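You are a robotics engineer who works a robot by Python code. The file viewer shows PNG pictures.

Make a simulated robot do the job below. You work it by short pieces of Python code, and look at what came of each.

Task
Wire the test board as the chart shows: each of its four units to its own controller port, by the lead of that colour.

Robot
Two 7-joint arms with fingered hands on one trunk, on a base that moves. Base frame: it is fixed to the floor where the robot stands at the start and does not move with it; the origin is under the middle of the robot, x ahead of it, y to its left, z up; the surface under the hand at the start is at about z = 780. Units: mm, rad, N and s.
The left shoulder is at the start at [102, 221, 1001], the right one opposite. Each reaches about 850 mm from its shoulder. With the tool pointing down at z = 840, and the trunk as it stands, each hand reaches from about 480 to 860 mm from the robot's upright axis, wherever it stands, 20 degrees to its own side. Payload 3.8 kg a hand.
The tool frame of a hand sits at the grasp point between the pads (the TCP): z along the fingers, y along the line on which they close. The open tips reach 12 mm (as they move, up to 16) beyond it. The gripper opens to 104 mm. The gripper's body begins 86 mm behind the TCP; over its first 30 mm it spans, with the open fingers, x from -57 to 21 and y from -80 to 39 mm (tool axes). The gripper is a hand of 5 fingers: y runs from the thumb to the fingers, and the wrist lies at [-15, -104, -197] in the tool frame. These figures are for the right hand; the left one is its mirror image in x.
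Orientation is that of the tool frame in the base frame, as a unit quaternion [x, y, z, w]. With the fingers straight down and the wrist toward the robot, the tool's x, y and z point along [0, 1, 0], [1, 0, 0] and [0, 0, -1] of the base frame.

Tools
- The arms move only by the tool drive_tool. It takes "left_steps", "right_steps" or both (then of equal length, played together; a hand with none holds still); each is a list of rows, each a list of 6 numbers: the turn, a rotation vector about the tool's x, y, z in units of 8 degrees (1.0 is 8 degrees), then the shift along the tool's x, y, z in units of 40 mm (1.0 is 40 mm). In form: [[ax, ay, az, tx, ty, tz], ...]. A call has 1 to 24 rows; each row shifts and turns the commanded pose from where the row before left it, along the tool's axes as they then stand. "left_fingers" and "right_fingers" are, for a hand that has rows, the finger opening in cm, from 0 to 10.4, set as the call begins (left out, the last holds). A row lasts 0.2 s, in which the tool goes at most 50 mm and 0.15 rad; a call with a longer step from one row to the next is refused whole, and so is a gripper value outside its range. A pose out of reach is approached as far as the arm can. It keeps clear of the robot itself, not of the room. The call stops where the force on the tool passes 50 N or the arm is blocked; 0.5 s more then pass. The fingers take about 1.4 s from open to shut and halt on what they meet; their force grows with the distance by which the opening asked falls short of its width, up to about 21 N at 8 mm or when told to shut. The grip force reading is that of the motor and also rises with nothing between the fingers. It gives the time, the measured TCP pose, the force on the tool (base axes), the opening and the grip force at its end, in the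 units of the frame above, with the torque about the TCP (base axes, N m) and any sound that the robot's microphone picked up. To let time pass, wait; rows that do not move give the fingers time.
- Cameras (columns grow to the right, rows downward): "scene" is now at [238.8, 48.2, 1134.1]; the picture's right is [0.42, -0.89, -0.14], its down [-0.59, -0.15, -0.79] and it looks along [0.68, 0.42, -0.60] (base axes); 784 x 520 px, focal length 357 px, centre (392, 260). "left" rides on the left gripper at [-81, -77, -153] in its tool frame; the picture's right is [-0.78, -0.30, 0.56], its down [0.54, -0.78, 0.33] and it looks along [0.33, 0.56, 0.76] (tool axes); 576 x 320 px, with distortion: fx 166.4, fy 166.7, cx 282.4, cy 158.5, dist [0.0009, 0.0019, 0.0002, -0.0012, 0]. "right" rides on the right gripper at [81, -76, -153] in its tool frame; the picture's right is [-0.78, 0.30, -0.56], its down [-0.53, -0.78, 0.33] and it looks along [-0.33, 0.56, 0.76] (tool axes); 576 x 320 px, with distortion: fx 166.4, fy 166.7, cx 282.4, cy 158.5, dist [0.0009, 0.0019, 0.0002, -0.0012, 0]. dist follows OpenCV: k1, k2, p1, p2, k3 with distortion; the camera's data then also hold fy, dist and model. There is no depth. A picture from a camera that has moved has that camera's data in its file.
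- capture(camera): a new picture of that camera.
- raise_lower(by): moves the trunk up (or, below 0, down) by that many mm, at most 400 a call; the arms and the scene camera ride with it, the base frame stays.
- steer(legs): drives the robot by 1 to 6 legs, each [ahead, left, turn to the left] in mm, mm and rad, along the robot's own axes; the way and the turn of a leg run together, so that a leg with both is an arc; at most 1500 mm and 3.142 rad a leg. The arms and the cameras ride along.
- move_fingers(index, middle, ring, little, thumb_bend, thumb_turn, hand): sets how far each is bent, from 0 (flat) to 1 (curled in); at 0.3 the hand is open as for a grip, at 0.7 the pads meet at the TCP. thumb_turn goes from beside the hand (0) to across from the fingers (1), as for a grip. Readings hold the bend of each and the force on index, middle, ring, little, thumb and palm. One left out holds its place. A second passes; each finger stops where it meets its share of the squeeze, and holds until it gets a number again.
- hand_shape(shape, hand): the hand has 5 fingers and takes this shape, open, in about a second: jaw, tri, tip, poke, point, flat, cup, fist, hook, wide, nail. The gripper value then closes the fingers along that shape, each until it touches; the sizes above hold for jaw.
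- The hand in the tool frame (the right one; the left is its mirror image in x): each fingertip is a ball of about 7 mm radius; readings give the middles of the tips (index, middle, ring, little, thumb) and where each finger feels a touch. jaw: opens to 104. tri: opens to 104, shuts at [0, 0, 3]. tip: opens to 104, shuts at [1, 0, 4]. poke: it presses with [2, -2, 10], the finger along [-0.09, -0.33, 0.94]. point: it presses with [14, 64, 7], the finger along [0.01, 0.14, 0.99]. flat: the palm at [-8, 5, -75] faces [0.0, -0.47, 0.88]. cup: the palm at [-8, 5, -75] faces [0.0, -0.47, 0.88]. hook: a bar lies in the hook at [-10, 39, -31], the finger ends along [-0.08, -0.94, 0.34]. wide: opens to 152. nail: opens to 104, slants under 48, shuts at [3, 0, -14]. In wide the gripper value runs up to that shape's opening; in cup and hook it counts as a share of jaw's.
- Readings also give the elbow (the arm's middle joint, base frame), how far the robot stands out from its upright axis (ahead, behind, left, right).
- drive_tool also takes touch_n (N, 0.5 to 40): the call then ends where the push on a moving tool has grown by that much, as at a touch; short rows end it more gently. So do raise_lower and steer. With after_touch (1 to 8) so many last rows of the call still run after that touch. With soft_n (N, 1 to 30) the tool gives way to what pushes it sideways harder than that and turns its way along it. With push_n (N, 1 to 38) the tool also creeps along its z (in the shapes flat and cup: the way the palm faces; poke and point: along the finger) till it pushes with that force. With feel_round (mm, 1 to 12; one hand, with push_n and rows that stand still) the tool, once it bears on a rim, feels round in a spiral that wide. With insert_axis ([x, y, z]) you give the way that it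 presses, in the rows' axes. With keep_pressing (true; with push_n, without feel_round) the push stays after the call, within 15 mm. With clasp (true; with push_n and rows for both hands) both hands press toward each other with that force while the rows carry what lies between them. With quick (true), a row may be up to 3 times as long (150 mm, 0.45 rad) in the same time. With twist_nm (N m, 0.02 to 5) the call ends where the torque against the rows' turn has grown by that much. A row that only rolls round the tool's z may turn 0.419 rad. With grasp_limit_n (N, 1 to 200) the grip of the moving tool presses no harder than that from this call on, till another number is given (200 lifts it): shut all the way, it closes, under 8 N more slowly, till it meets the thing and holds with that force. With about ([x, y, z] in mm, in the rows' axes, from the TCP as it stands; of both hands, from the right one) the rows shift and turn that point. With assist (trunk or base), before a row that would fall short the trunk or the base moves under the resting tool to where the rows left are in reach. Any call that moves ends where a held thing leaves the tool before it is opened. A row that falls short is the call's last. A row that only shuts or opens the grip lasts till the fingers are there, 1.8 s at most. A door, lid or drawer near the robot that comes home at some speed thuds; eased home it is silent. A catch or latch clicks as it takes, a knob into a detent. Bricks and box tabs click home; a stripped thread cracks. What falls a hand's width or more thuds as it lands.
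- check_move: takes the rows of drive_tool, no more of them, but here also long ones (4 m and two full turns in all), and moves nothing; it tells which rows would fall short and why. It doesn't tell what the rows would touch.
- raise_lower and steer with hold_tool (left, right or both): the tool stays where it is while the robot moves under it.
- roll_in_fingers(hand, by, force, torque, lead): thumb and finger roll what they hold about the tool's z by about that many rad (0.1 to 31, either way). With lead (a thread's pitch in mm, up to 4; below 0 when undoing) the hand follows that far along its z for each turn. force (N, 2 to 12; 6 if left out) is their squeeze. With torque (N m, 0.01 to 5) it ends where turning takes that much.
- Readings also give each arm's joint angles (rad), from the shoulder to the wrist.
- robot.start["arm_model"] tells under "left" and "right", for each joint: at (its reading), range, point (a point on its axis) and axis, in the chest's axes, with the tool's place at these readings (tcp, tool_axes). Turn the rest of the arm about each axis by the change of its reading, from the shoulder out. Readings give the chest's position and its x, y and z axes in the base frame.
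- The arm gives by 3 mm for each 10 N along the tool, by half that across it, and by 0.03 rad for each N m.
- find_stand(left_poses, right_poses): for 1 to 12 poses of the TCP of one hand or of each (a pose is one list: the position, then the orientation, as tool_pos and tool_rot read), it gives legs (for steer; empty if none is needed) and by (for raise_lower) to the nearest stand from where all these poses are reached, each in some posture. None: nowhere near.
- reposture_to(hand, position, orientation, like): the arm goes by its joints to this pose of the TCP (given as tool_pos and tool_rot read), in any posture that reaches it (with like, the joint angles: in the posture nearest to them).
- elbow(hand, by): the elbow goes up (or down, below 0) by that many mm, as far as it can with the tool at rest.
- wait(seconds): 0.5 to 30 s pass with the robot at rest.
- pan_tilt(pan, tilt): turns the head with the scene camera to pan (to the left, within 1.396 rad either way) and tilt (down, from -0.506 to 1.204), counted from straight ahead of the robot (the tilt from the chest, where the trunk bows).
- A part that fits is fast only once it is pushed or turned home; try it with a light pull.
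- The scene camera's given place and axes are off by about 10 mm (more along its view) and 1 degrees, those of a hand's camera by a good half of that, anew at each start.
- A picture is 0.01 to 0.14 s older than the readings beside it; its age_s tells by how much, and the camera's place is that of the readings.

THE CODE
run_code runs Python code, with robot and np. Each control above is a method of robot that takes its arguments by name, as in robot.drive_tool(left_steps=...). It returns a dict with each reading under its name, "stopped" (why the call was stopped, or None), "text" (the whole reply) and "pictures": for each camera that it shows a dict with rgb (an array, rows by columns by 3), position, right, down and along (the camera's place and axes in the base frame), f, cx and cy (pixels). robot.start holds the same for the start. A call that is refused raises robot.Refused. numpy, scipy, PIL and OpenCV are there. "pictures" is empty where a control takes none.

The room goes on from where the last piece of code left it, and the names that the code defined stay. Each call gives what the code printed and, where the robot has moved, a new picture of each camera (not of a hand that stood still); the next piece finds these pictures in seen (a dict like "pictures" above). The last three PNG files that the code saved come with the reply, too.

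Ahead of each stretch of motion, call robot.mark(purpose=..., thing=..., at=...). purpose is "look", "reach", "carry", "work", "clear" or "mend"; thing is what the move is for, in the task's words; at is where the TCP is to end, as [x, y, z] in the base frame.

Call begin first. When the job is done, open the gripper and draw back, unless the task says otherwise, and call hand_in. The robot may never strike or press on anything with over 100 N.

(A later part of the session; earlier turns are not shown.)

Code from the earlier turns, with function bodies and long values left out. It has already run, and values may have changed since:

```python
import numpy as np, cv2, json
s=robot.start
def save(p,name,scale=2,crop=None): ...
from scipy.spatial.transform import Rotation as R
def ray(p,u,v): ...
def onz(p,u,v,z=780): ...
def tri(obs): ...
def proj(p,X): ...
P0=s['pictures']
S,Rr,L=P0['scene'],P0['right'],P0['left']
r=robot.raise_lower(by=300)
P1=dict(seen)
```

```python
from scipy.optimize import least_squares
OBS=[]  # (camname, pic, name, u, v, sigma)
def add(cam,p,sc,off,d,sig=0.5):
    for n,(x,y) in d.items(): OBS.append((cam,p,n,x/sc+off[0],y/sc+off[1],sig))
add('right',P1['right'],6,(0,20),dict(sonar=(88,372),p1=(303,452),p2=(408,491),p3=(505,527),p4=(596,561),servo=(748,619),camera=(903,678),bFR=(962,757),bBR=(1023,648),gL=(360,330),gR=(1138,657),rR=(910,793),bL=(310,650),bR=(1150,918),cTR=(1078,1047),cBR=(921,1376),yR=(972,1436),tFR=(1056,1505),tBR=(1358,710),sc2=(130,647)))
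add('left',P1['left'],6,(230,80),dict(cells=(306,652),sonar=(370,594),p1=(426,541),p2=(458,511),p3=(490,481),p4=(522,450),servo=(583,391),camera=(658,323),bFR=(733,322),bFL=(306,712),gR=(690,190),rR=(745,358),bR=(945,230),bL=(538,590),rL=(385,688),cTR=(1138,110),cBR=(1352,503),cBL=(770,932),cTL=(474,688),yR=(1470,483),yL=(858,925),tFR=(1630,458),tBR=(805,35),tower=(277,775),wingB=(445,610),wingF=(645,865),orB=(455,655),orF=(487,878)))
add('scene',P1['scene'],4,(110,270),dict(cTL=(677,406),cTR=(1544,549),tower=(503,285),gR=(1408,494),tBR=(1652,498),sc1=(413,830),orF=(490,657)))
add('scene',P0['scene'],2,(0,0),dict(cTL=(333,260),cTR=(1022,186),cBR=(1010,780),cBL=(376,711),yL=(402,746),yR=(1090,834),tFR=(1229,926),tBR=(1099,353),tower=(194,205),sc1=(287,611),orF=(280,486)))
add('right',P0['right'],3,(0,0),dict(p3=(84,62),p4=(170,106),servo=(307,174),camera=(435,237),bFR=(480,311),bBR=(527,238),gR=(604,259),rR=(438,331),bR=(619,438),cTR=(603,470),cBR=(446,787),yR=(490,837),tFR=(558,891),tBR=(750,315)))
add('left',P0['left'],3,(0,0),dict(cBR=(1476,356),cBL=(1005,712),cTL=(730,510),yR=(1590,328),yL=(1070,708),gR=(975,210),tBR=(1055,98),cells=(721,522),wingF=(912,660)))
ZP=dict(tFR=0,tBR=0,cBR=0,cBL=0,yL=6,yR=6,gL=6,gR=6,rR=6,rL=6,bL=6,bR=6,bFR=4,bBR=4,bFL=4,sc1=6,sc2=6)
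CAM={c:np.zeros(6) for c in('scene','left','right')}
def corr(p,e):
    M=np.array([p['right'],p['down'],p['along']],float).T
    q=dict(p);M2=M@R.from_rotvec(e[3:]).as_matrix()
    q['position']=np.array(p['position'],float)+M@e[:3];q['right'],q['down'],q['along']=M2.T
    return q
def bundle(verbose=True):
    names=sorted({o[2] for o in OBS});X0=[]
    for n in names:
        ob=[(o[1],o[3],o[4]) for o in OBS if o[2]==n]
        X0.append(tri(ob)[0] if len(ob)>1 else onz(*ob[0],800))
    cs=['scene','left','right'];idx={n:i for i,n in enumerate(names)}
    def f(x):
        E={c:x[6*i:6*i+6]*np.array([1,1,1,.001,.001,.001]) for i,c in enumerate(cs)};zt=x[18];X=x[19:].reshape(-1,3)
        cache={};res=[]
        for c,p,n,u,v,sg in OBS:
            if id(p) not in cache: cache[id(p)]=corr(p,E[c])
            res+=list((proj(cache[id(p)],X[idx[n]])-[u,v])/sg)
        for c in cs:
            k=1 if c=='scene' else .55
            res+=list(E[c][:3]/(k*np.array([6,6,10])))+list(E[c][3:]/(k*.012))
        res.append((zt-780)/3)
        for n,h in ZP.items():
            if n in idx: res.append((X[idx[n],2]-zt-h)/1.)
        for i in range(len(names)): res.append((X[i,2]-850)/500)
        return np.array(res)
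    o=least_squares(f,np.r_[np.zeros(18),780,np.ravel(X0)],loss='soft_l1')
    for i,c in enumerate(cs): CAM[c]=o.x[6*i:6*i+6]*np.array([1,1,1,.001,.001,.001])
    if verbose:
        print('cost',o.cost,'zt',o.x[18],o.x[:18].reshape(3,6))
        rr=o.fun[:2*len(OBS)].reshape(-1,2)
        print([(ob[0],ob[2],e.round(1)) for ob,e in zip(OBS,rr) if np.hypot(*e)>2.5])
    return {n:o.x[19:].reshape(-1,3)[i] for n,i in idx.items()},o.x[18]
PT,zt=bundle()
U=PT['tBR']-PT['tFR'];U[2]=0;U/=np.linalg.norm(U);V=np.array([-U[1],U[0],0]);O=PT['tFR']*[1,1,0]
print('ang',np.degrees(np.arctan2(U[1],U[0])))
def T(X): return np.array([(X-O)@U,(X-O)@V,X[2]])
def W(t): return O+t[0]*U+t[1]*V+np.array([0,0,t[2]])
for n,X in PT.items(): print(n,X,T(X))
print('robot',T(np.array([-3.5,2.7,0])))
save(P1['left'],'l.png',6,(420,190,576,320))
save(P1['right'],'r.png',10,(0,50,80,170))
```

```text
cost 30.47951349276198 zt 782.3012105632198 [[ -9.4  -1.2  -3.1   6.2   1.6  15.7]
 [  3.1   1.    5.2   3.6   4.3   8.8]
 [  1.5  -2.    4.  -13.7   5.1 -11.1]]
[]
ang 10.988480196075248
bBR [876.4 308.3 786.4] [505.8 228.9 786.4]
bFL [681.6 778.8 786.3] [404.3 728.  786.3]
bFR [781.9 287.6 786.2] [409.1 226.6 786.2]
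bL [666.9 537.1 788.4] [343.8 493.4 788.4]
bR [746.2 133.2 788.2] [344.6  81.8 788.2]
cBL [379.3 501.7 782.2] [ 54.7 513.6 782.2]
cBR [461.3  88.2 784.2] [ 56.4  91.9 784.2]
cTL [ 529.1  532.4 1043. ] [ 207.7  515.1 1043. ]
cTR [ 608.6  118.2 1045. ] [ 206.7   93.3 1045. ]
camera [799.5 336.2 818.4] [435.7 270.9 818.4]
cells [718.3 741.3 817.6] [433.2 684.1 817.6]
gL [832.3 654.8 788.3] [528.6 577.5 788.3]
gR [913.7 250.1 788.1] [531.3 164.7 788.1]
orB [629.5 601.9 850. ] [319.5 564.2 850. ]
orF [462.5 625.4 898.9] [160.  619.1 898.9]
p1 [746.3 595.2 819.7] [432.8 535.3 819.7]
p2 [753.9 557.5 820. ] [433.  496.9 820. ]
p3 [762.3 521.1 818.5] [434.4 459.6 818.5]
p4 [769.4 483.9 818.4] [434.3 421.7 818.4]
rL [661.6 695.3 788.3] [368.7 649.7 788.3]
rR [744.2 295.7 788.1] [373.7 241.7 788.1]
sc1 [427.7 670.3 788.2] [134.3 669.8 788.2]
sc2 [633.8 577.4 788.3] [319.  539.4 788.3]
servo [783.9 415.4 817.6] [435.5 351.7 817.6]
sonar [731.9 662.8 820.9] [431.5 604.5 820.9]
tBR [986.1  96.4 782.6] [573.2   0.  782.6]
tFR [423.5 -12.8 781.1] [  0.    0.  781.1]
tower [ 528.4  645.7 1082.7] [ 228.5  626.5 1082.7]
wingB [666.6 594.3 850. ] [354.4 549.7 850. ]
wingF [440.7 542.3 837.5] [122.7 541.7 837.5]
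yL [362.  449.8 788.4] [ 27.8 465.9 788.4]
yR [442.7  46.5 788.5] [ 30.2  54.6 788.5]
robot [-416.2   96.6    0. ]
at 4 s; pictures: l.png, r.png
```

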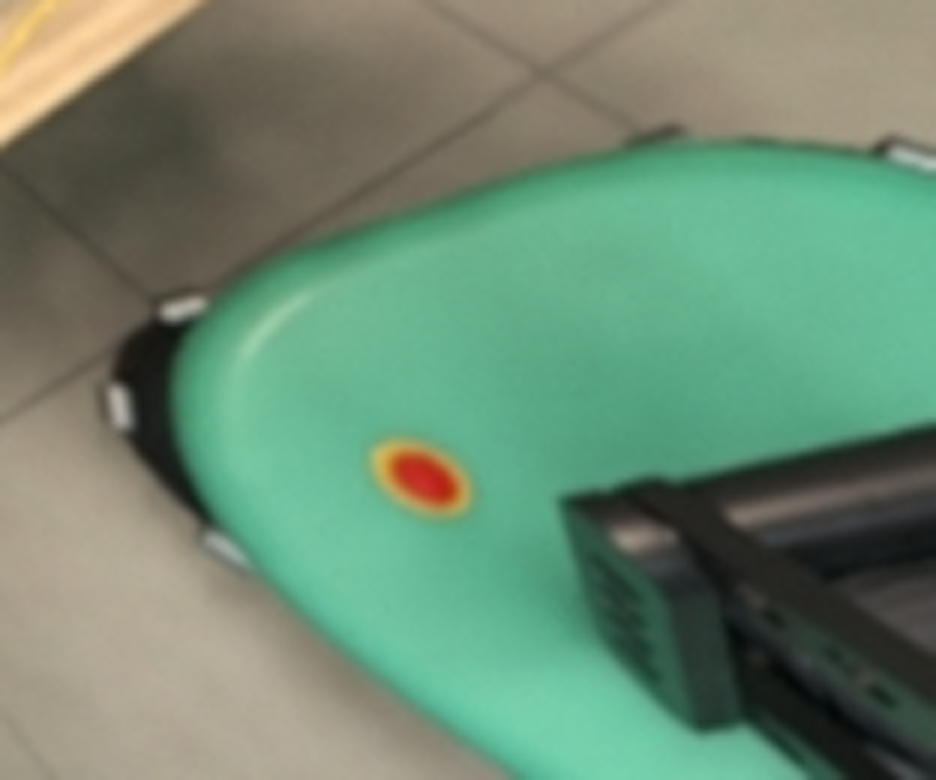

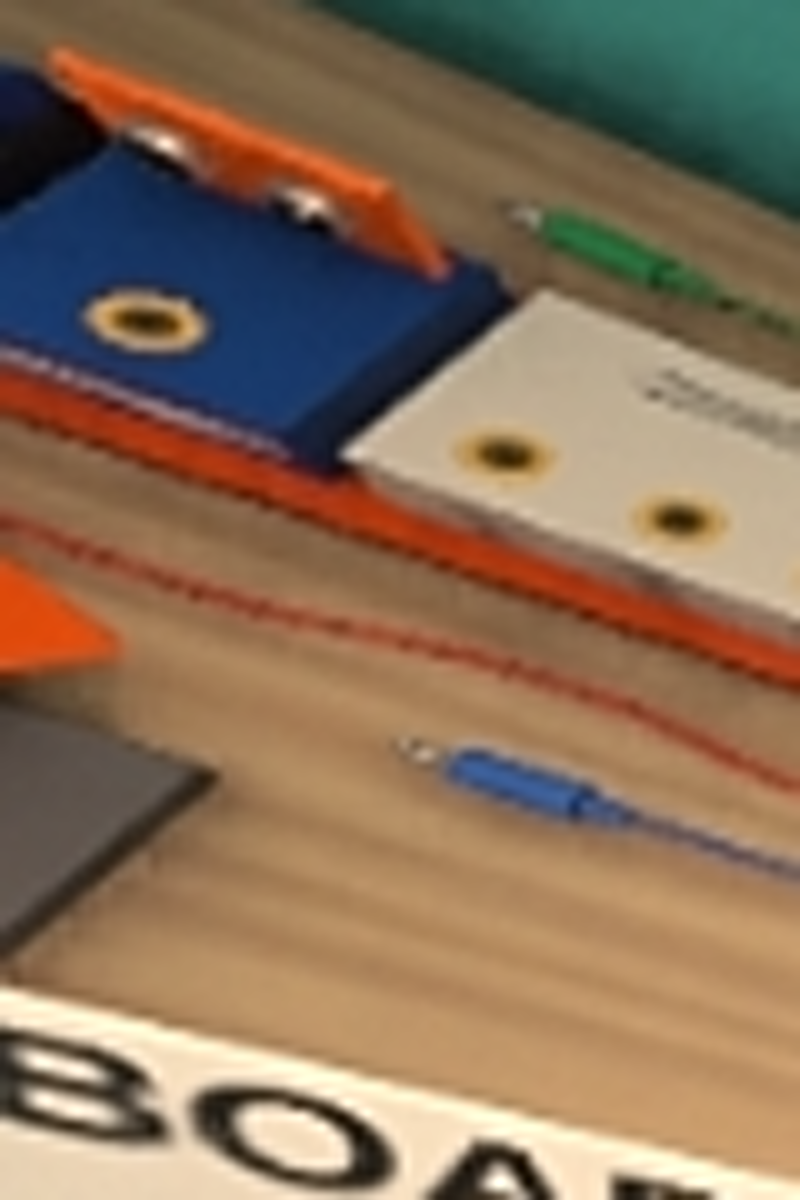

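```python
robot.mark(purpose="look",thing="yellow lead and the room in front of the table",at=[594,32,1414])
r=robot.pan_tilt(pan=0.3,tilt=1.15)
robot.mark(purpose="reach",thing="yellow lead",at=[443,46,790])
r=robot.hand_shape(shape='tip',hand='right')
print(r['text'])
```

```text
time_s: 6.8
left_tool_pos: [411.3, 436.0, 1410.6]
left_tool_rot: [0.708, 0.706, -0.002, 0.003]
left_ft_force: [-0.3, 0.4, 1.2]
left_torque: [0.02, 0.04, -0.02]
left_gripper_width: 103.7
left_finger_force: 0.0
left_shape: jaw
left_bend: [0.3, 0.3, 0.3, 0.3, 0.3, 0.97]
left_finger forces: [0.0, 0.0, 0.0, 0.0, 0.0, 0.0]
left_fingertips: [[-5.2, 57.9, 3.3], [11.0, 59.3, 3.2], [28.2, 60.2, 0.2], [43.4, 57.2, -18.8], [0.4, -58.9, 3.1]]
left_joint angles: [0.143, 1.934, 0.407, 1.637, 1.885, -1.421, 0.206]
left_elbow: [24.6, 489.9, 1443.0]
right_tool_pos: [593.7, 31.4, 1413.9]
right_tool_rot: [0.706, 0.708, 0.002, 0.0]
right_ft_force: [0.6, 0.7, -0.2]
right_torque: [0.0, 0.0, 0.02]
right_gripper_width: 97.8
right_finger_force: 0.1
right_shape: tip
right_bend: [0.31, 0.92, 0.93, 0.91, 0.3, 0.97]
right_finger forces: [0.0, 0.0, 0.0, 0.0, 0.0, 0.1]
right_fingertips: [[0.4, 57.9, 2.2], [-9.4, -3.6, -45.2], [-25.6, -7.5, -53.0], [-36.9, -9.1, -53.6], [-0.2, -59.2, 1.5]]
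right_joint angles: [2.079, -0.03, -1.471, 0.71, -1.745, 1.52, -2.403]
right_elbow: [268.5, -183.6, 1468.9]
trunk travel left (down, up): [-400.0, 56.0]
robot x, y, heading: [-3.5, 2.7, 0.0]
stands out: [661.0, 323.0, 558.0, 290.0]
chest position: [-27.7, 0.5, 1328.1]
chest axes: [[0.9999, 0.0, -0.0104], [0.0, 1.0, -0.0001], [0.0104, 0.0001, 0.9999]]
head pan, tilt: [0.3, 1.152]
at 7 s; pictures: scene, right
```

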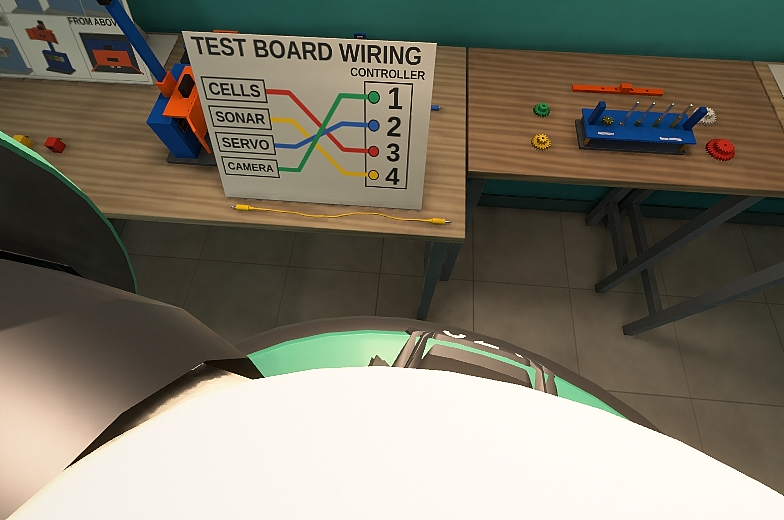

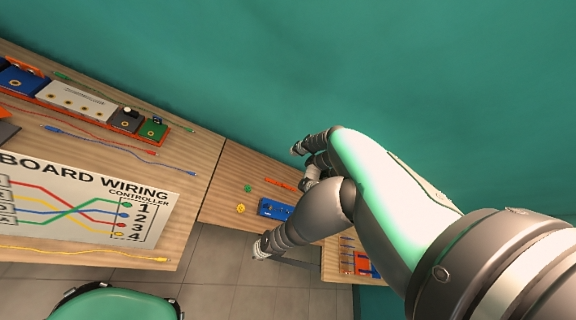

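```python
P2=dict(seen)
print(P2['scene']['position'],P2['scene']['along'])
def C(c,p): return corr(p,CAM[c])
L0,L1=C('left',P0['left']),C('left',P1['left'])
print('button',tri([(L0,530,286),(L1,490,269.7)]))
print('corner',tri([(L0,527.3,258.3),(L1,513.7,273.3)]))
print('wheel bit',tri([(L0,452.5,266),(L1,440,257.5)]),tri([(L0,467,245),(L1,450,241.3)]))
for nm,p,uv in(('P0',L0,(527.3,258.3)),('P1',L1,(513.7,273.3)),('P1b',L1,(527,270.5)),('P1c',L1,(537,311)),('P1d',L1,(576,261)),('P0d',L0,(576,251))):
    o,d=ray(p,*uv)
    print(nm,[ (o+d*(y-o[1])/d[1]) for y in(-60,0,40,60,80,100)])
save(P0['left'],'l0.png',7,(440,200,576,320))
save(P1['left'],'l1.png',7,(440,200,576,320))
g=(np.clip((P2['scene']['rgb']/255.)**0.6,0,1)*255).astype(np.uint8)
save(g,'s.png',2)
```

```text
[  66.9   19.6 1424.1] [ 0.4  0.1 -0.9]
button (array([ 78.1, 136.9, 259.5]), [2.2, 2.2])
corner (array([237. , 243.9, 934.3]), [42.4, 42.4])
wheel bit (array([147.4, 267.6,  80. ]), [0.2, 0.2]) (array([212.6, 180.8, 176.2]), [0.3, 0.3])
P0 [array([  40.3,  -60. , -269.7]), array([ 83.5,   0. , -48.2]), array([112.3,  40. ,  99.4]), array([126.7,  60. , 173.2]), array([141.1,  80. , 247.1]), array([155.5, 100. , 320.9])]
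P1 [array([ -97.3,  -60. , -380.5]), array([ -34.5,    0. , -101.1]), array([ 7.4, 40. , 85.1]), array([ 28.3,  60. , 178.3]), array([ 49.2,  80. , 271.4]), array([ 70.2, 100. , 364.5])]
P1b [array([ -38.9,  -60. , -113.3]), array([ 15.5,   0. , 127.5]), array([ 51.8,  40. , 288.1]), array([ 69.9,  60. , 368.4]), array([ 88.1,  80. , 448.7]), array([106.2, 100. , 529. ])]
P1c [array([-360.6,  -60. , -647.3]), array([-259.9,    0. , -329.5]), array([-192.7,   40. , -117.6]), array([-159.1,   60. ,  -11.7]), array([-125.5,   80. ,   94.3]), array([-91.9, 100. , 200.2])]
P1d [array([ 73.6, -60. , 405. ]), array([111.8,   0. , 571.2]), array([137.2,  40. , 682. ]), array([150. ,  60. , 737.4]), array([162.7,  80. , 792.8]), array([175.4, 100. , 848.2])]
P0d [array([112.5, -60. , 159.8]), array([145.3,   0. , 319. ]), array([167.1,  40. , 425.2]), array([178. ,  60. , 478.2]), array([188.9,  80. , 531.3]), array([199.9, 100. , 584.4])]
at 7 s; pictures: l0.png, l1.png, s.png
```

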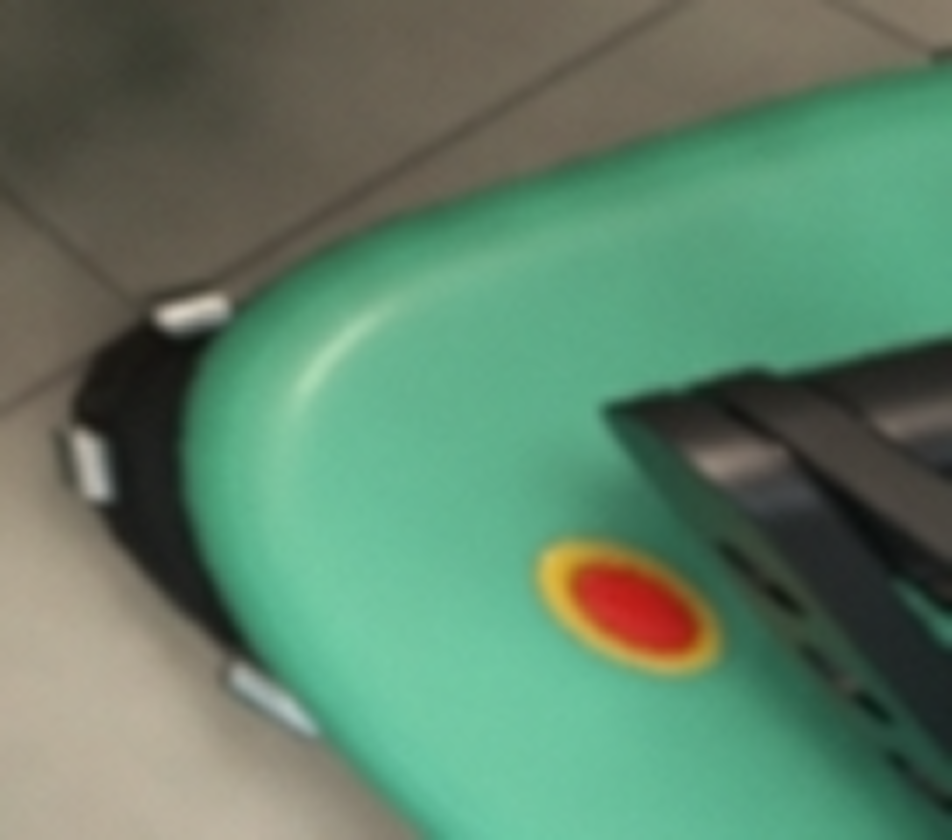

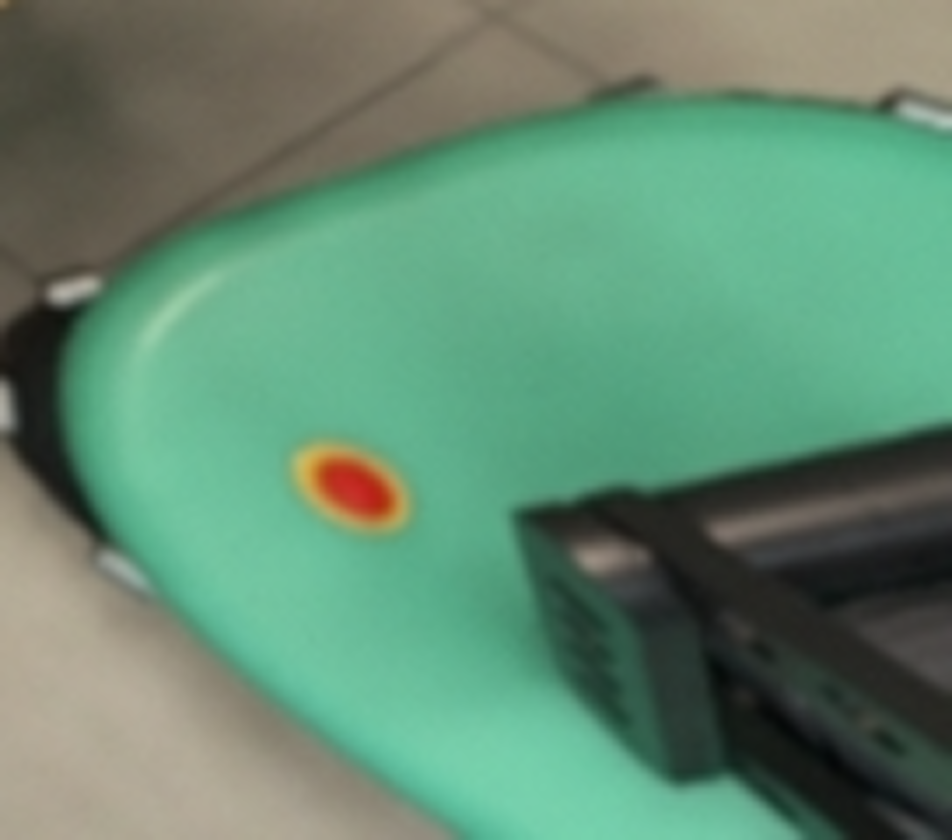

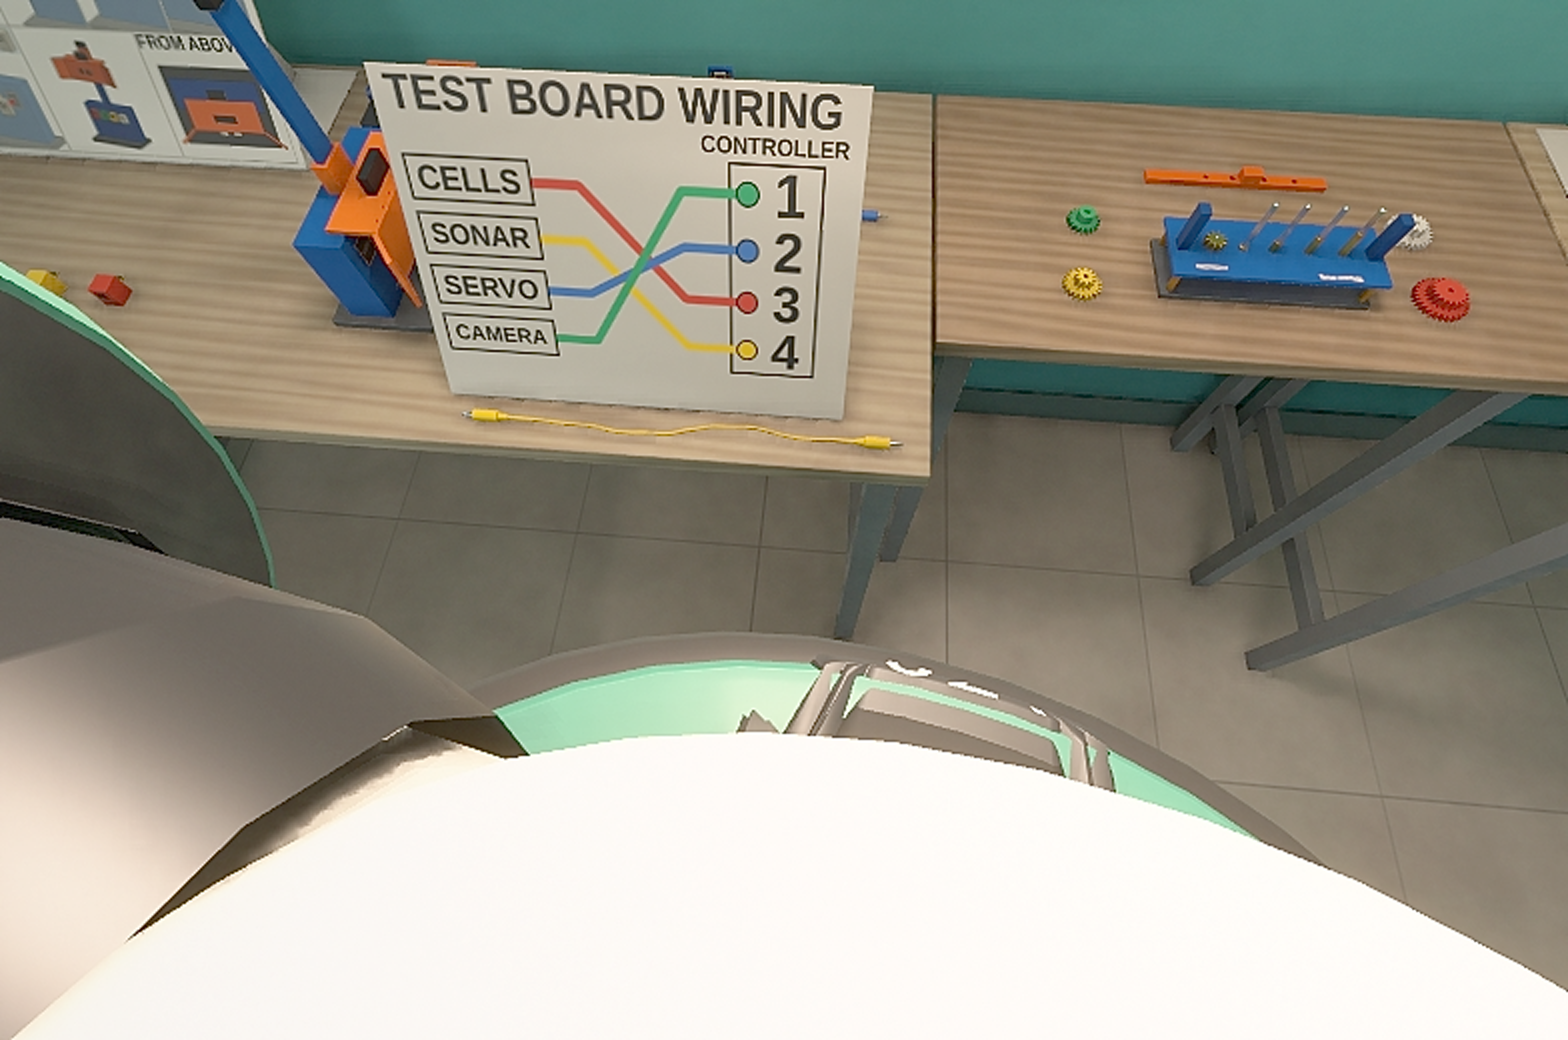

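```python
print('tall chart BR',T(onz(C('scene',P1['scene']),110+515/4,270+503/4,782)),'plate',T(onz(C('scene',P1['scene']),110+657/4,270+348/4,784)))
S2=C('scene',P2['scene']);S1=C('scene',P1['scene']);S0=C('scene',P0['scene']);R1=C('right',P1['right']);R0=C('right',P0['right'])
print('wall foot',T(onz(S2,520,208,0)),'leg',T(onz(S2,422,319,0)),T(onz(S2,444,281,0)), 'table2',T(onz(S2,468,172,782)))
def tt(o): X,e=tri(o); return T(X),e
print('blue body top FL',tt([(S0,118,251),(S1,110+420/4,270+675/4),(S2,147,122),(L1,230+475/6,80+935/6)]))
print('blue body top BL',tt([(S1,110+605/4,270+463/4),(L1,230+355/6,80+718/6)]))
print('wing B',tt([(R1,75/6,20+568/6),(L1,230+440/6,80+610/6)]),tt([(R1,75/6,20+568/6),(L1,230+465/6,80+620/6)]))
print('orange B',tt([(S1,110+643/4,270+477/4),(L1,230+387/6,80+708/6)]))
print('sonar plate TL/TR',tt([(R1,33/6,20+210/6),(S1,110+768/4,270+358/4)]),tt([(R1,235/6,20+290/6),(S1,110+848/4,270+366/4)]))
print('servo horn',tt([(R1,765/6,20+535/6),(S1,110+1122/4,270+432/4),(R0,318/3,103/3),(L1,230+537/6,80+355/6)]))
print('cam TL/TR',tt([(R0,444/3,146/3),(S1,110+1232/4,270+417/4)]),tt([(R0,489/3,168/3),(S1,110+1276/4,270+421/4)]))
print('tall chart TR',tt([(S0,168.5,92),(S1,110+578/4,270+88/4)]))
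AM=s['arm_model']
def skew(a): return np.array([[0,-a[2],a[1]],[a[2],0,-a[0]],[-a[1],a[0],0]])
ARM={}
for h in('left','right'):
    m=AM[h];ax=np.array(m['axis']);ax/=np.linalg.norm(ax,axis=1)[:,None]
    ta=R.from_matrix(np.array(m['tool_axes']).T).as_matrix()
    ARM[h]=dict(at=np.array(m['at']),rng=np.array(m['range']),pt=np.array(m['point']),ax=ax,K=[skew(a) for a in ax],tcp=np.array(m['tcp']),R=ta)
def fk(h,q):
    a=ARM[h];Rm=np.eye(3);t=np.zeros(3);pts=[];axs=[]
    for i in range(7):
        pts.append(Rm@a['pt'][i]+t);axs.append(Rm@a['ax'][i])
        d=q[i]-a['at'][i];K=a['K'][i];Ri=np.eye(3)+np.sin(d)*K+(1-np.cos(d))*K@K
        t=t+Rm@(a['pt'][i]-Ri@a['pt'][i]);Rm=Rm@Ri
    return Rm@a['tcp']+t,Rm@a['R'],np.array(pts),np.array(axs)
for h in('left','right'):
    p,Rm,pts,axs=fk(h,r[h+'_joint angles']);Cm=np.array(r['chest axes']).T;c=np.array(r['chest position'])
    print(h,Cm@p+c,r[h+'_tool_pos'],Cm@pts[3]+c,r[h+'_elbow'])
    p,Rm,pts,axs=fk(h,np.zeros(7));print(pts,p,'\n',axs.round(2),'\n',Rm.round(2))
```

```text
tall chart BR [374.6 788.2 782. ] plate [562.7 790.9 784. ]
wall foot [ 598.2 -390.4    0. ] leg [31.1 32.7  0. ] [204.1 -50.8   0. ] table2 [165.2  -7.3 782. ]
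blue body top FL (array([141.8, 647.5, 896.1]), [0.8, 0.7, 2.4, 3.1])
blue body top BL (array([309.4, 646.1, 899.4]), [3.1, 3.1])
wing B (array([340.4, 543.3, 855.7]), [14.1, 14.1]) (array([333.6, 539.8, 847.7]), [3.6, 3.6])
orange B (array([299.8, 616.7, 901. ]), [0.4, 0.4])
sonar plate TL/TR (array([483.7, 635.9, 855.9]), [0.1, 0.1]) (array([483.1, 570.8, 861.1]), [1.0, 1.0])
servo horn (array([475.1, 358.9, 848.7]), [1.5, 0.6, 0.3, 1.3])
cam TL/TR (array([481.4, 282.9, 869.8]), [0.4, 0.4]) (array([485.2, 253.5, 869.4]), [0.1, 0.1])
tall chart TR (array([ 523.1,  794.7, 1043. ]), [0.4, 0.4])
left [ 411.1  435.  1411.5] [411.3, 436.0, 1410.6] [  23.6  490.3 1445.1] [24.6, 489.9, 1443.0]
[[  39.6  151.9    0.2]
 [  39.6  221.     0.2]
 [  39.6  221.   -87.3]
 [  69.3  221.  -291.8]
 [  39.8  221.1 -396.7]
 [  39.9  221.2 -619.8]
 [  40.   221.1 -674.8]] [   4.7  206.2 -840.2] 
 [[ 0. -1. -0.]
 [ 1.  0.  0.]
 [-0. -0.  1.]
 [ 0. -1. -0.]
 [-0. -0.  1.]
 [-0. -1. -0.]
 [-0. -0.  1.]] 
 [[ 0.   0.8 -0.6]
 [ 1.  -0.   0. ]
 [ 0.  -0.6 -0.8]]
right [ 592.6   32.  1414.7] [593.7, 31.4, 1413.9] [ 266.1 -182.5 1469.4] [268.5, -183.6, 1468.9]
[[  39.6 -152.2    0.1]
 [  39.6 -221.2    0.1]
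 [  39.7 -221.3  -87.6]
 [  69.4 -221.2 -291.9]
 [  39.8 -221.1 -396.9]
 [  39.8 -221.1 -620. ]
 [  39.8 -221.1 -675. ]] [   4.6 -206.1 -840.4] 
 [[ 0. -1. -0.]
 [-1.  0. -0.]
 [ 0.  0. -1.]
 [-0. -1. -0.]
 [ 0.  0. -1.]
 [-0. -1. -0.]
 [ 0.  0. -1.]] 
 [[ 0.   0.8 -0.6]
 [ 1.  -0.   0. ]
 [ 0.  -0.6 -0.8]]
at 7 s; pictures: none, as the robot has not moved
```

```python
def Ry(a): c,s_=np.cos(a),np.sin(a); return np.array([[c,0,s_],[0,1,0],[-s_,0,c]])
def Rx(a): c,s_=np.cos(a),np.sin(a); return np.array([[1,0,0],[0,c,-s_],[0,s_,c]])
def Rz(a): c,s_=np.cos(a),np.sin(a); return np.array([[c,-s_,0],[s_,c,0],[0,0,1]])
SG={'left':1,'right':-1}
RT0={h:fk(h,np.zeros(7))[1] for h in SG}
WT={h:RT0[h].T@(fk(h,np.zeros(7))[2][5]-fk(h,np.zeros(7))[0]) for h in SG}
EL=np.array([29.7,0,-292.]);FA=np.array([-29.6,0,-328.])
q4g=np.linspace(0.19,2.513,400);dg=np.array([np.linalg.norm(EL+Ry(-q)@FA) for q in q4g])
def ikall(h,p,Rm,sw=np.radians(np.arange(-180,180,10))):
    # chest frame; returns q (n,7), elbow (n,3), wrist
    sg=SG[h];Sh=np.array([39.7,221.1*sg,0]);Wc=p+Rm@WT[h];w=Wc-Sh;d=np.linalg.norm(w)
    if d>dg[0] or d<dg[-1]: return np.zeros((0,7)),np.zeros((0,3)),Wc
    q4=np.interp(d,dg[::-1],q4g[::-1]);wl=(EL+Ry(-q4)@FA)/d;n=w/d
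    el=np.array([0,1.,0]);Bl=np.array([wl,el,np.cross(wl,el)]).T
    a=np.cross(n,[0,0,1.]);a/=np.linalg.norm(a);b=np.cross(n,a)
    e=np.cos(sw)[:,None]*a+np.sin(sw)[:,None]*b
    B=np.stack([np.tile(n,(len(sw),1)),e,np.cross(n,e)],2);Ru=B@Bl.T
    E=Sh+Ru@EL
    # Ru=Ry(a1)Rx(a2)Rz(a3)
    a2=np.arcsin(np.clip(-Ru[:,1,2],-1,1));a1=np.arctan2(Ru[:,0,2],Ru[:,2,2]);a3=np.arctan2(Ru[:,1,0],Ru[:,1,1])
    Rw=np.transpose(Ru@Ry(-q4),(0,2,1))@(Rm@RT0[h].T)
    b2=np.arccos(np.clip(Rw[:,2,2],-1,1));b1=np.arctan2(Rw[:,1,2],Rw[:,0,2]);b3=np.arctan2(Rw[:,2,1],-Rw[:,2,0])
    Q=[];Es=[]
    for s1 in(0,1):
        A=(a1,a2,a3) if s1==0 else (a1+np.pi,np.pi-a2,a3+np.pi)
        for s2 in(0,1):
            Bb=(b1,b2,b3) if s2==0 else (b1+np.pi,-b2,b3+np.pi)
            q=np.stack([-A[0],sg*A[1],sg*A[2],np.full(len(sw),q4),sg*Bb[0],-Bb[1],sg*Bb[2]],1)
            Q.append((q+np.pi)%(2*np.pi)-np.pi);Es.append(E)
    Q=np.vstack(Q);Es=np.vstack(Es);rg=ARM[h]['rng'];ok=((Q>rg[:,0])&(Q<rg[:,1])).all(1)
    return Q[ok],Es[ok],Wc
def jm(h,Q): rg=ARM[h]['rng'];return np.minimum(Q-rg[:,0],rg[:,1]-Q).min(-1)
p,Rm,_,_=fk('right',r['right_joint angles']);Q,E,_=ikall('right',p,Rm);print(len(Q),max(np.linalg.norm(fk('right',q)[0]-p) for q in Q))
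BOX={'scanbody':(140,310,608,650,780,901),'scanor':(150,305,560,620,780,903),'wingB':(295,345,535,570,780,895),'wingF':(110,165,535,570,780,895),'scanbase':(132,320,538,672,780,790),'tower':(210,248,615,645,780,1090),
 'board':(404,508,226,730,780,820),'fsonar':(472,490,568,638,780,862),'fservo':(464,492,330,375,780,852),'fcam':(472,488,252,286,780,872),'fcells':(458,502,650,720,780,842),'table':(0,575,0,1400,755,782),'table2':(165,575,-700,0,755,782),'wall':(596,700,-2000,2000,0,2500)}
def dslab(P,u0,v0,v1):
    a=np.array([u0,782.]);b=np.array([u0+152,1044.]);d=b-a
    x=P[...,[0,2]]-a;t=np.clip(x@d/(d@d),0,1);dd=np.linalg.norm(x-t[...,None]*d,axis=-1)
    dv=np.maximum(0,np.maximum(v0-P[...,1],P[...,1]-v1));return np.hypot(dd,dv)
def dist(P,skip=(),extra={}):
    D={'chart':dslab(P,55,92,515),'chart2':dslab(P,372,788,1215)}
    for n,b in {**BOX,**extra}.items():
        if n in skip: continue
        lo=np.array(b[0::2]);hi=np.array(b[1::2]);D[n]=np.linalg.norm(np.maximum(0,np.maximum(lo-P,P-hi)),axis=-1)
    return D
HS=[(3,32,-14,8),(6,44,-40,9),(6,28,-80,13),(0,-32,-22,9),(0,-48,-55,13),(0,-45,-95,22),(-10,30,-22,10),(-27,28,-26,10),(-43,22,-38,9),(-10,8,-28,8),(-27,6,-34,8),(-40,4,-40,8),(-44,20,-80,14),(-15,10,-95,25),(-40,-20,-100,18),(-15,-45,-125,36),(-15,-71,-153,42),(81,-76,-153,26),(85,-85,-175,24),(40,-80,-160,12),(-15,-104,-197,50)]
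HS=np.array(HS,float)
def handpts(h,p,Rm):
    P=HS[:,:3]*[-SG[h],1,1];return p+P@Rm.T,HS[:,3]
def handclear(h,p,Rm,extra={}):
    P,rad=handpts(h,p,Rm);D=dist(P,extra=extra);n=min(D,key=lambda k:(D[k]-rad).min());return float((D[n]-rad).min()),n,int((D[n]-rad).argmin())
def chest_of(u0,v0,th,z):
    pit=np.radians(max(0,0.6+(1328-z)*18.3/314));x=-27+292*np.sin(pit)
    return np.array([u0+x*np.cos(th),v0+x*np.sin(th),z]),Rz(th)@Ry(pit)
def armclear(h,c,Cm,E,Wc):
    Sh=c+Cm@np.array([39.7,221.1*SG[h],0]);E=c+E@Cm.T;Wc=c+Cm@Wc
    t=np.linspace(0,1,9)[None,:,None]
    P=np.concatenate([Sh+(E[:,None]-Sh)*t,E[:,None]+(Wc-E[:,None])*t],1);rad=np.r_[np.full(9,58),np.linspace(58,46,9)]
    D=dist(P);return (np.min(list(D.values()),0)-rad).min(1),E
def best(h,p,Rm,st,jmin=0.12):
    c,Cm=chest_of(*st) if len(st)==4 else st
    Q,E,Wc=ikall(h,Cm.T@(p-c),Cm.T@Rm)
    if len(Q)==0: return None
    ok=(jm(h,Q)>jmin)&(Q[:,3]>0.45)&(np.abs(E[:,1])>170)
    if not ok.any(): return None
    cl,Ew=armclear(h,c,Cm,E[ok],Wc);i=cl.argmax();return cl[i],Q[ok][i],Ew[i],cl,Q[ok]
def graspR(d,ts,al):
    # d: plug direction (table frame), ts=+1 thumb-front, al tilt
    d=np.array(d,float);y=np.cross(d,[0,0,1.]);y*=np.sign(y[0])*ts;z=np.array([0,0,-1.])*np.cos(al)+d*np.sin(al)
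    return np.array([np.cross(y,z),y,z]).T
def insR(Rg,d,psi):
    ax=np.cross(d,[0,0,-1.]);return Rz(psi)@R.from_rotvec(ax*np.pi/2).as_matrix()@Rg
PL=dict(bR=(345,82,-1),bL=(344,493,1),rR=(374,242,-1),rL=(369,650,1),gR=(531,165,-1),gL=(529,577,1))
SO=dict(camera=271,servo=352,p4=422,p3=460,p2=497,p1=535,sonar=604,cells=684)
for st0 in[(-170,0,1328),(-170,0,1200),(-170,0,1100)]:
  print('STAND',st0)
  for n,(u,v,sd) in PL.items():
    for h in SG:
      for ts in(1,-1):
        out=[]
        for al in(0,20,35,45):
            Rg=graspR([0,sd,0],ts,np.radians(al));p=np.array([u,v,789.]);hc=handclear(h,p,Rg)
            bb=[(b[0],v0) for v0 in range(-100,900,50) for b in[best(h,p,Rg,(st0[0],v0,st0[1],st0[2]))] if b]
            out.append(f"a{al}: hand {hc[0]:.0f} {hc[1]} arm "+(f"{max(bb)[0]:.0f}@{max(bb)[1]}" if bb else '-'))
        print(n,h,ts,' | '.join(out))
```

```text
d arm -23@650 | a35: hand -10 board arm -30@650 | a45: hand -10 board arm -34@700
rR right -1 a0: hand -9 board arm - | a20: hand -9 board arm - | a35: hand -9 board arm - | a45: hand -9 board arm -
rL left 1 a0: hand -24 tower arm -20@700 | a20: hand -25 tower arm -21@300 | a35: hand -22 scanor arm 4@300 | a45: hand -34 wingB arm 3@400
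rL left -1 a0: hand -6 board arm - | a20: hand -6 board arm - | a35: hand -10 wingB arm - | a45: hand -11 wingB arm -
rL right 1 a0: hand -33 tower arm -40@650 | a20: hand -17 scanor arm 1@800 | a35: hand -36 wingB arm 3@850 | a45: hand -38 wingB arm -9@850
rL right -1 a0: hand -6 board arm - | a20: hand -6 board arm - | a35: hand -6 board arm - | a45: hand -6 board arm -
gR left 1 a0: hand 12 wall arm - | a20: hand 6 fcam arm - | a35: hand -25 fcam arm - | a45: hand -36 fcam arm -
gR left -1 a0: hand -50 wall arm - | a20: hand -50 wall arm - | a35: hand -50 wall arm - | a45: hand -50 wall arm -
gR right 1 a0: hand 12 wall arm - | a20: hand 11 table arm - | a35: hand -5 fservo arm - | a45: hand -18 fcam arm -
gR right -1 a0: hand -50 wall arm - | a20: hand -50 wall arm - | a35: hand -50 wall arm - | a45: hand -50 wall arm -
gL left 1 a0: hand -13 fsonar arm - | a20: hand -9 board arm - | a35: hand -9 board arm - | a45: hand -9 board arm -
gL left -1 a0: hand -50 wall arm - | a20: hand -50 wall arm - | a35: hand -50 wall arm - | a45: hand -50 wall arm -
gL right 1 a0: hand -13 fsonar arm - | a20: hand -9 board arm - | a35: hand -9 board arm - | a45: hand -9 board arm -
gL right -1 a0: hand -50 wall arm - | a20: hand -50 wall arm - | a35: hand -50 wall arm - | a45: hand -50 wall arm -
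STAND (-170, 0, 1200)
bR left 1 a0: hand 9 chart arm -31@150 | a20: hand 12 table arm -33@200 | a35: hand 3 table arm -34@0 | a45: hand -6 table arm -31@-100
bR left -1 a0: hand 13 table arm 11@-100 | a20: hand 11 table arm 7@-100 | a35: hand 9 table arm -12@-50 | a45: hand -6 board arm -
bR right 1 a0: hand 13 table arm 17@200 | a20: hand 11 table arm -4@50 | a35: hand 9 table arm -20@100 | a45: hand 7 table arm -23@150
bR right -1 a0: hand 13 table arm 34@200 | a20: hand 12 table arm -3@400 | a35: hand 3 table arm - | a45: hand -6 table arm -
bL left 1 a0: hand -16 wingB arm -3@550 | a20: hand 8 board arm -20@550 | a35: hand 7 board arm -30@450 | a45: hand 7 table arm -34@100
bL left -1 a0: hand 13 table arm 16@300 | a20: hand 11 board arm -2@200 | a35: hand 3 table arm - | a45: hand -6 table arm -
bL right 1 a0: hand 8 chart arm -30@850 | a20: hand 9 board arm -34@850 | a35: hand 3 table arm -34@500 | a45: hand -6 table arm -31@650
bL right -1 a0: hand -14 wingB arm 13@700 | a20: hand 6 wingB arm 7@650 | a35: hand 5 board arm -11@600 | a45: hand -6 board arm -
rR left 1 a0: hand -10 board arm -12@300 | a20: hand -10 board arm -22@-100 | a35: hand -10 board arm -31@300 | a45: hand -10 board arm -21@450
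rR left -1 a0: hand -9 board arm - | a20: hand -9 board arm - | a35: hand -9 board arm - | a45: hand -9 board arm -
rR right 1 a0: hand -10 board arm -11@200 | a20: hand -10 board arm -14@750 | a35: hand -10 board arm -23@800 | a45: hand -10 board arm -30@850
rR right -1 a0: hand -9 board arm - | a20: hand -9 board arm - | a35: hand -9 board arm - | a45: hand -9 board arm -
rL left 1 a0: hand -24 tower arm -20@750 | a20: hand -25 tower arm -21@300 | a35: hand -22 scanor arm 5@200 | a45: hand -34 wingB arm 3@250
rL left -1 a0: hand -6 board arm - | a20: hand -6 board arm - | a35: hand -10 wingB arm - | a45: hand -11 wingB arm -
rL right 1 a0: hand -33 tower arm -32@550 | a20: hand -17 scanor arm -6@850 | a35: hand -36 wingB arm -21@850 | a45: hand -38 wingB arm -32@800
rL right -1 a0: hand -6 board arm - | a20: hand -6 board arm - | a35: hand -6 board arm - | a45: hand -6 board arm -
gR left 1 a0: hand 12 wall arm 23@0 | a20: hand 6 fcam arm 10@50 | a35: hand -25 fcam arm -14@100 | a45: hand -36 fcam arm -34@50
gR left -1 a0: hand -50 wall arm - | a20: hand -50 wall arm - | a35: hand -50 wall arm - | a45: hand -50 wall arm -
gR right 1 a0: hand 12 wall arm 26@250 | a20: hand 11 table arm 18@400 | a35: hand -5 fservo arm 1@450 | a45: hand -18 fcam arm -16@500
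gR right -1 a0: hand -50 wall arm - | a20: hand -50 wall arm - | a35: hand -50 wall arm - | a45: hand -50 wall arm -
gL left 1 a0: hand -13 fsonar arm 23@300 | a20: hand -9 board arm 15@200 | a35: hand -9 board arm 6@300 | a45: hand -9 board arm -15@250
gL left -1 a0: hand -50 wall arm - | a20: hand -50 wall arm - | a35: hand -50 wall arm - | a45: hand -50 wall arm -
gL right 1 a0: hand -13 fsonar arm 24@750 | a20: hand -9 board arm 11@700 | a35: hand -9 board arm -12@650 | a45: hand -9 board arm -33@600
gL right -1 a0: hand -50 wall arm - | a20: hand -50 wall arm - | a35: hand -50 wall arm - | a45: hand -50 wall arm -
STAND (-170, 0, 1100)
bR left 1 a0: hand 9 chart arm -29@150 | a20: hand 12 table arm -32@200 | a35: hand 3 table arm -33@250 | a45: hand -6 table arm -33@350
bR left -1 a0: hand 13 table arm 25@-50 | a20: hand 11 table arm 17@50 | a35: hand 9 table arm 4@100 | a45: hand -6 board arm -5@100
bR right 1 a0: hand 13 table arm 17@200 | a20: hand 11 table arm 8@50 | a35: hand 9 table arm 2@100 | a45: hand 7 table arm -4@150
bR right -1 a0: hand 13 table arm 100@100 | a20: hand 12 table arm 38@200 | a35: hand 3 table arm -4@300 | a45: hand -6 table arm -22@600
bL left 1 a0: hand -16 wingB arm -4@300 | a20: hand 8 board arm -13@350 | a35: hand 7 board arm -23@300 | a45: hand 7 table arm -31@300
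bL left -1 a0: hand 13 table arm 25@150 | a20: hand 11 board arm 15@300 | a35: hand 3 table arm -8@0 | a45: hand -6 table arm -18@0
bL right 1 a0: hand 8 chart arm -28@450 | a20: hand 9 board arm -31@850 | a35: hand 3 table arm -34@250 | a45: hand -6 table arm -21@250
bL right -1 a0: hand -14 wingB arm 22@600 | a20: hand 6 wingB arm 21@550 | a35: hand 5 board arm 8@500 | a45: hand -6 board arm -8@450
rR left 1 a0: hand -10 board arm -10@250 | a20: hand -10 board arm -17@350 | a35: hand -10 board arm -11@300 | a45: hand -10 board arm -11@300
rR left -1 a0: hand -9 board arm 10@100 | a20: hand -9 board arm 2@-50 | a35: hand -9 board arm -11@250 | a45: hand -9 board arm -17@250
rR right 1 a0: hand -10 board arm 1@150 | a20: hand -10 board arm -12@200 | a35: hand -10 board arm -19@350 | a45: hand -10 board arm -25@350
rR right -1 a0: hand -9 board arm 12@400 | a20: hand -9 board arm 0@450 | a35: hand -9 board arm -17@700 | a45: hand -9 board arm -41@750
rL left 1 a0: hand -24 tower arm -20@800 | a20: hand -25 tower arm -21@150 | a35: hand -22 scanor arm 2@100 | a45: hand -34 wingB arm 1@200
rL left -1 a0: hand -6 board arm 61@600 | a20: hand -6 board arm 3@250 | a35: hand -10 wingB arm -14@200 | a45: hand -11 wingB arm -36@200
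rL right 1 a0: hand -33 tower arm -30@600 | a20: hand -17 scanor arm -20@550 | a35: hand -36 wingB arm -25@500 | a45: hand -38 wingB arm -33@450
rL right -1 a0: hand -6 board arm 3@750 | a20: hand -6 board arm 6@700 | a35: hand -6 board arm -6@650 | a45: hand -6 board arm -14@650
gR left 1 a0: hand 12 wall arm 26@100 | a20: hand 6 fcam arm 18@150 | a35: hand -25 fcam arm 6@-50 | a45: hand -36 fcam arm -13@-50
gR left -1 a0: hand -50 wall arm - | a20: hand -50 wall arm - | a35: hand -50 wall arm - | a45: hand -50 wall arm -
gR right 1 a0: hand 12 wall arm 68@150 | a20: hand 11 table arm 24@550 | a35: hand -5 fservo arm 13@350 | a45: hand -18 fcam arm 2@650
gR right -1 a0: hand -50 wall arm - | a20: hand -50 wall arm - | a35: hand -50 wall arm - | a45: hand -50 wall arm -
gL left 1 a0: hand -13 fsonar arm 40@600 | a20: hand -9 board arm 21@150 | a35: hand -9 board arm 12@100 | a45: hand -9 board arm 4@100
gL left -1 a0: hand -50 wall arm - | a20: hand -50 wall arm - | a35: hand -50 wall arm - | a45: hand -50 wall arm -
gL right 1 a0: hand -13 fsonar arm 26@650 | a20: hand -9 board arm 19@600 | a35: hand -9 board arm 6@550 | a45: hand -9 board arm -13@500
gL right -1 a0: hand -50 wall arm - | a20: hand -50 wall arm - | a35: hand -50 wall arm - | a45: hand -50 wall arm -
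at 7 s; pictures: none, as the robot has not moved
```

```python
import time
def scan_grasp(n,h,ts,al,u0,th,zs=(1050,1150,1250,1350),vs=range(-50,950,50)):
    u,v,sd=PL[n];Rg=graspR([0,sd,0],ts,np.radians(al));p=np.array([u,v,789.])
    bb=[(round(b[0]),v0,z) for v0 in vs for z in zs for b in[best(h,p,Rg,(u0,v0,np.radians(th),z))] if b]
    return max(bb) if bb else None
t0=time.time()
for h,u0,th in[('right',-215,45),('right',-190,90),('left',-190,-90)]:
  print('STAND',h,u0,th)
  for n in('bR','bL','rR','gR'):
    for ts in(1,-1):
        if n=='gR' and ts==-1: continue
        print(n,ts,[(al,scan_grasp(n,h,ts,al,u0,th)) for al in(0,20,35,45)])
print(time.time()-t0)
```

```text
STAND right -215 45
bR 1 [(0, (17, 200, 1150)), (20, (15, -50, 1050)), (35, (14, 50, 1050)), (45, (11, 50, 1050))]
bR -1 [(0, (100, 400, 1150)), (20, (87, 500, 1150)), (35, (40, 600, 1150)), (45, (9, 600, 1150))]
bL 1 [(0, (-1, 300, 1150)), (20, (1, 250, 1150)), (35, (32, 0, 1050)), (45, (45, 0, 1050))]
bL -1 [(0, (94, 700, 1150)), (20, (98, 650, 1150)), (35, (64, 750, 1150)), (45, (42, 750, 1150))]
rR 1 [(0, (37, 100, 1050)), (20, (33, 50, 1050)), (35, (19, 50, 1050)), (45, (17, 200, 1150))]
rR -1 [(0, (68, 600, 1150)), (20, (58, 700, 1150)), (35, (44, 700, 1150)), (45, (22, 700, 1150))]
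gR 1 [(0, (114, 50, 1050)), (20, (75, 600, 1150)), (35, (52, 700, 1150)), (45, (35, 700, 1150))]
STAND right -190 90
bR 1 [(0, (17, 0, 1350)), (20, (13, 350, 1150)), (35, (18, 450, 1150)), (45, (17, -50, 1150))]
bR -1 [(0, (100, 350, 1250)), (20, (87, 450, 1250)), (35, (40, 500, 1250)), (45, (9, 500, 1250))]
bL 1 [(0, (11, 150, 1150)), (20, (15, 50, 1150)), (35, (22, 50, 1150)), (45, (20, 450, 1150))]
bL -1 [(0, (94, 600, 1350)), (20, (98, 600, 1350)), (35, (64, 600, 1350)), (45, (42, 600, 1250))]
rR 1 [(0, (37, -50, 1050)), (20, (34, -50, 1150)), (35, (35, -50, 1150)), (45, (36, 50, 1150))]
rR -1 [(0, (68, 550, 1250)), (20, (58, 600, 1250)), (35, (44, 600, 1250)), (45, (22, 600, 1250))]
gR 1 [(0, (114, 400, 1250)), (20, (75, 550, 1250)), (35, (52, 550, 1250)), (45, (35, 600, 1250))]
STAND left -190 -90
bR 1 [(0, (12, 450, 1150)), (20, (21, 50, 1050)), (35, (26, -50, 1150)), (45, (26, 100, 1150))]
bR -1 [(0, (101, 400, 1250)), (20, (101, 450, 1250)), (35, (68, 550, 1250)), (45, (36, 600, 1150))]
bL 1 [(0, (9, 300, 1150)), (20, (12, 250, 1150)), (35, (18, 0, 1050)), (45, (35, 0, 1050))]
bL -1 [(0, (102, 700, 1250)), (20, (78, 700, 1150)), (35, (45, 700, 1250)), (45, (22, 700, 1150))]
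rR 1 [(0, (37, 150, 1050)), (20, (46, 0, 1050)), (35, (35, 200, 1150)), (45, (39, 250, 1150))]
rR -1 [(0, (71, 600, 1250)), (20, (62, 650, 1250)), (35, (58, 700, 1150)), (45, (41, 700, 1150))]
gR 1 [(0, (96, 550, 1250)), (20, (61, 650, 1250)), (35, (38, 700, 1150)), (45, (25, 700, 1050))]
15.341693878173828
at 7 s; pictures: none, as the robot has not moved
```

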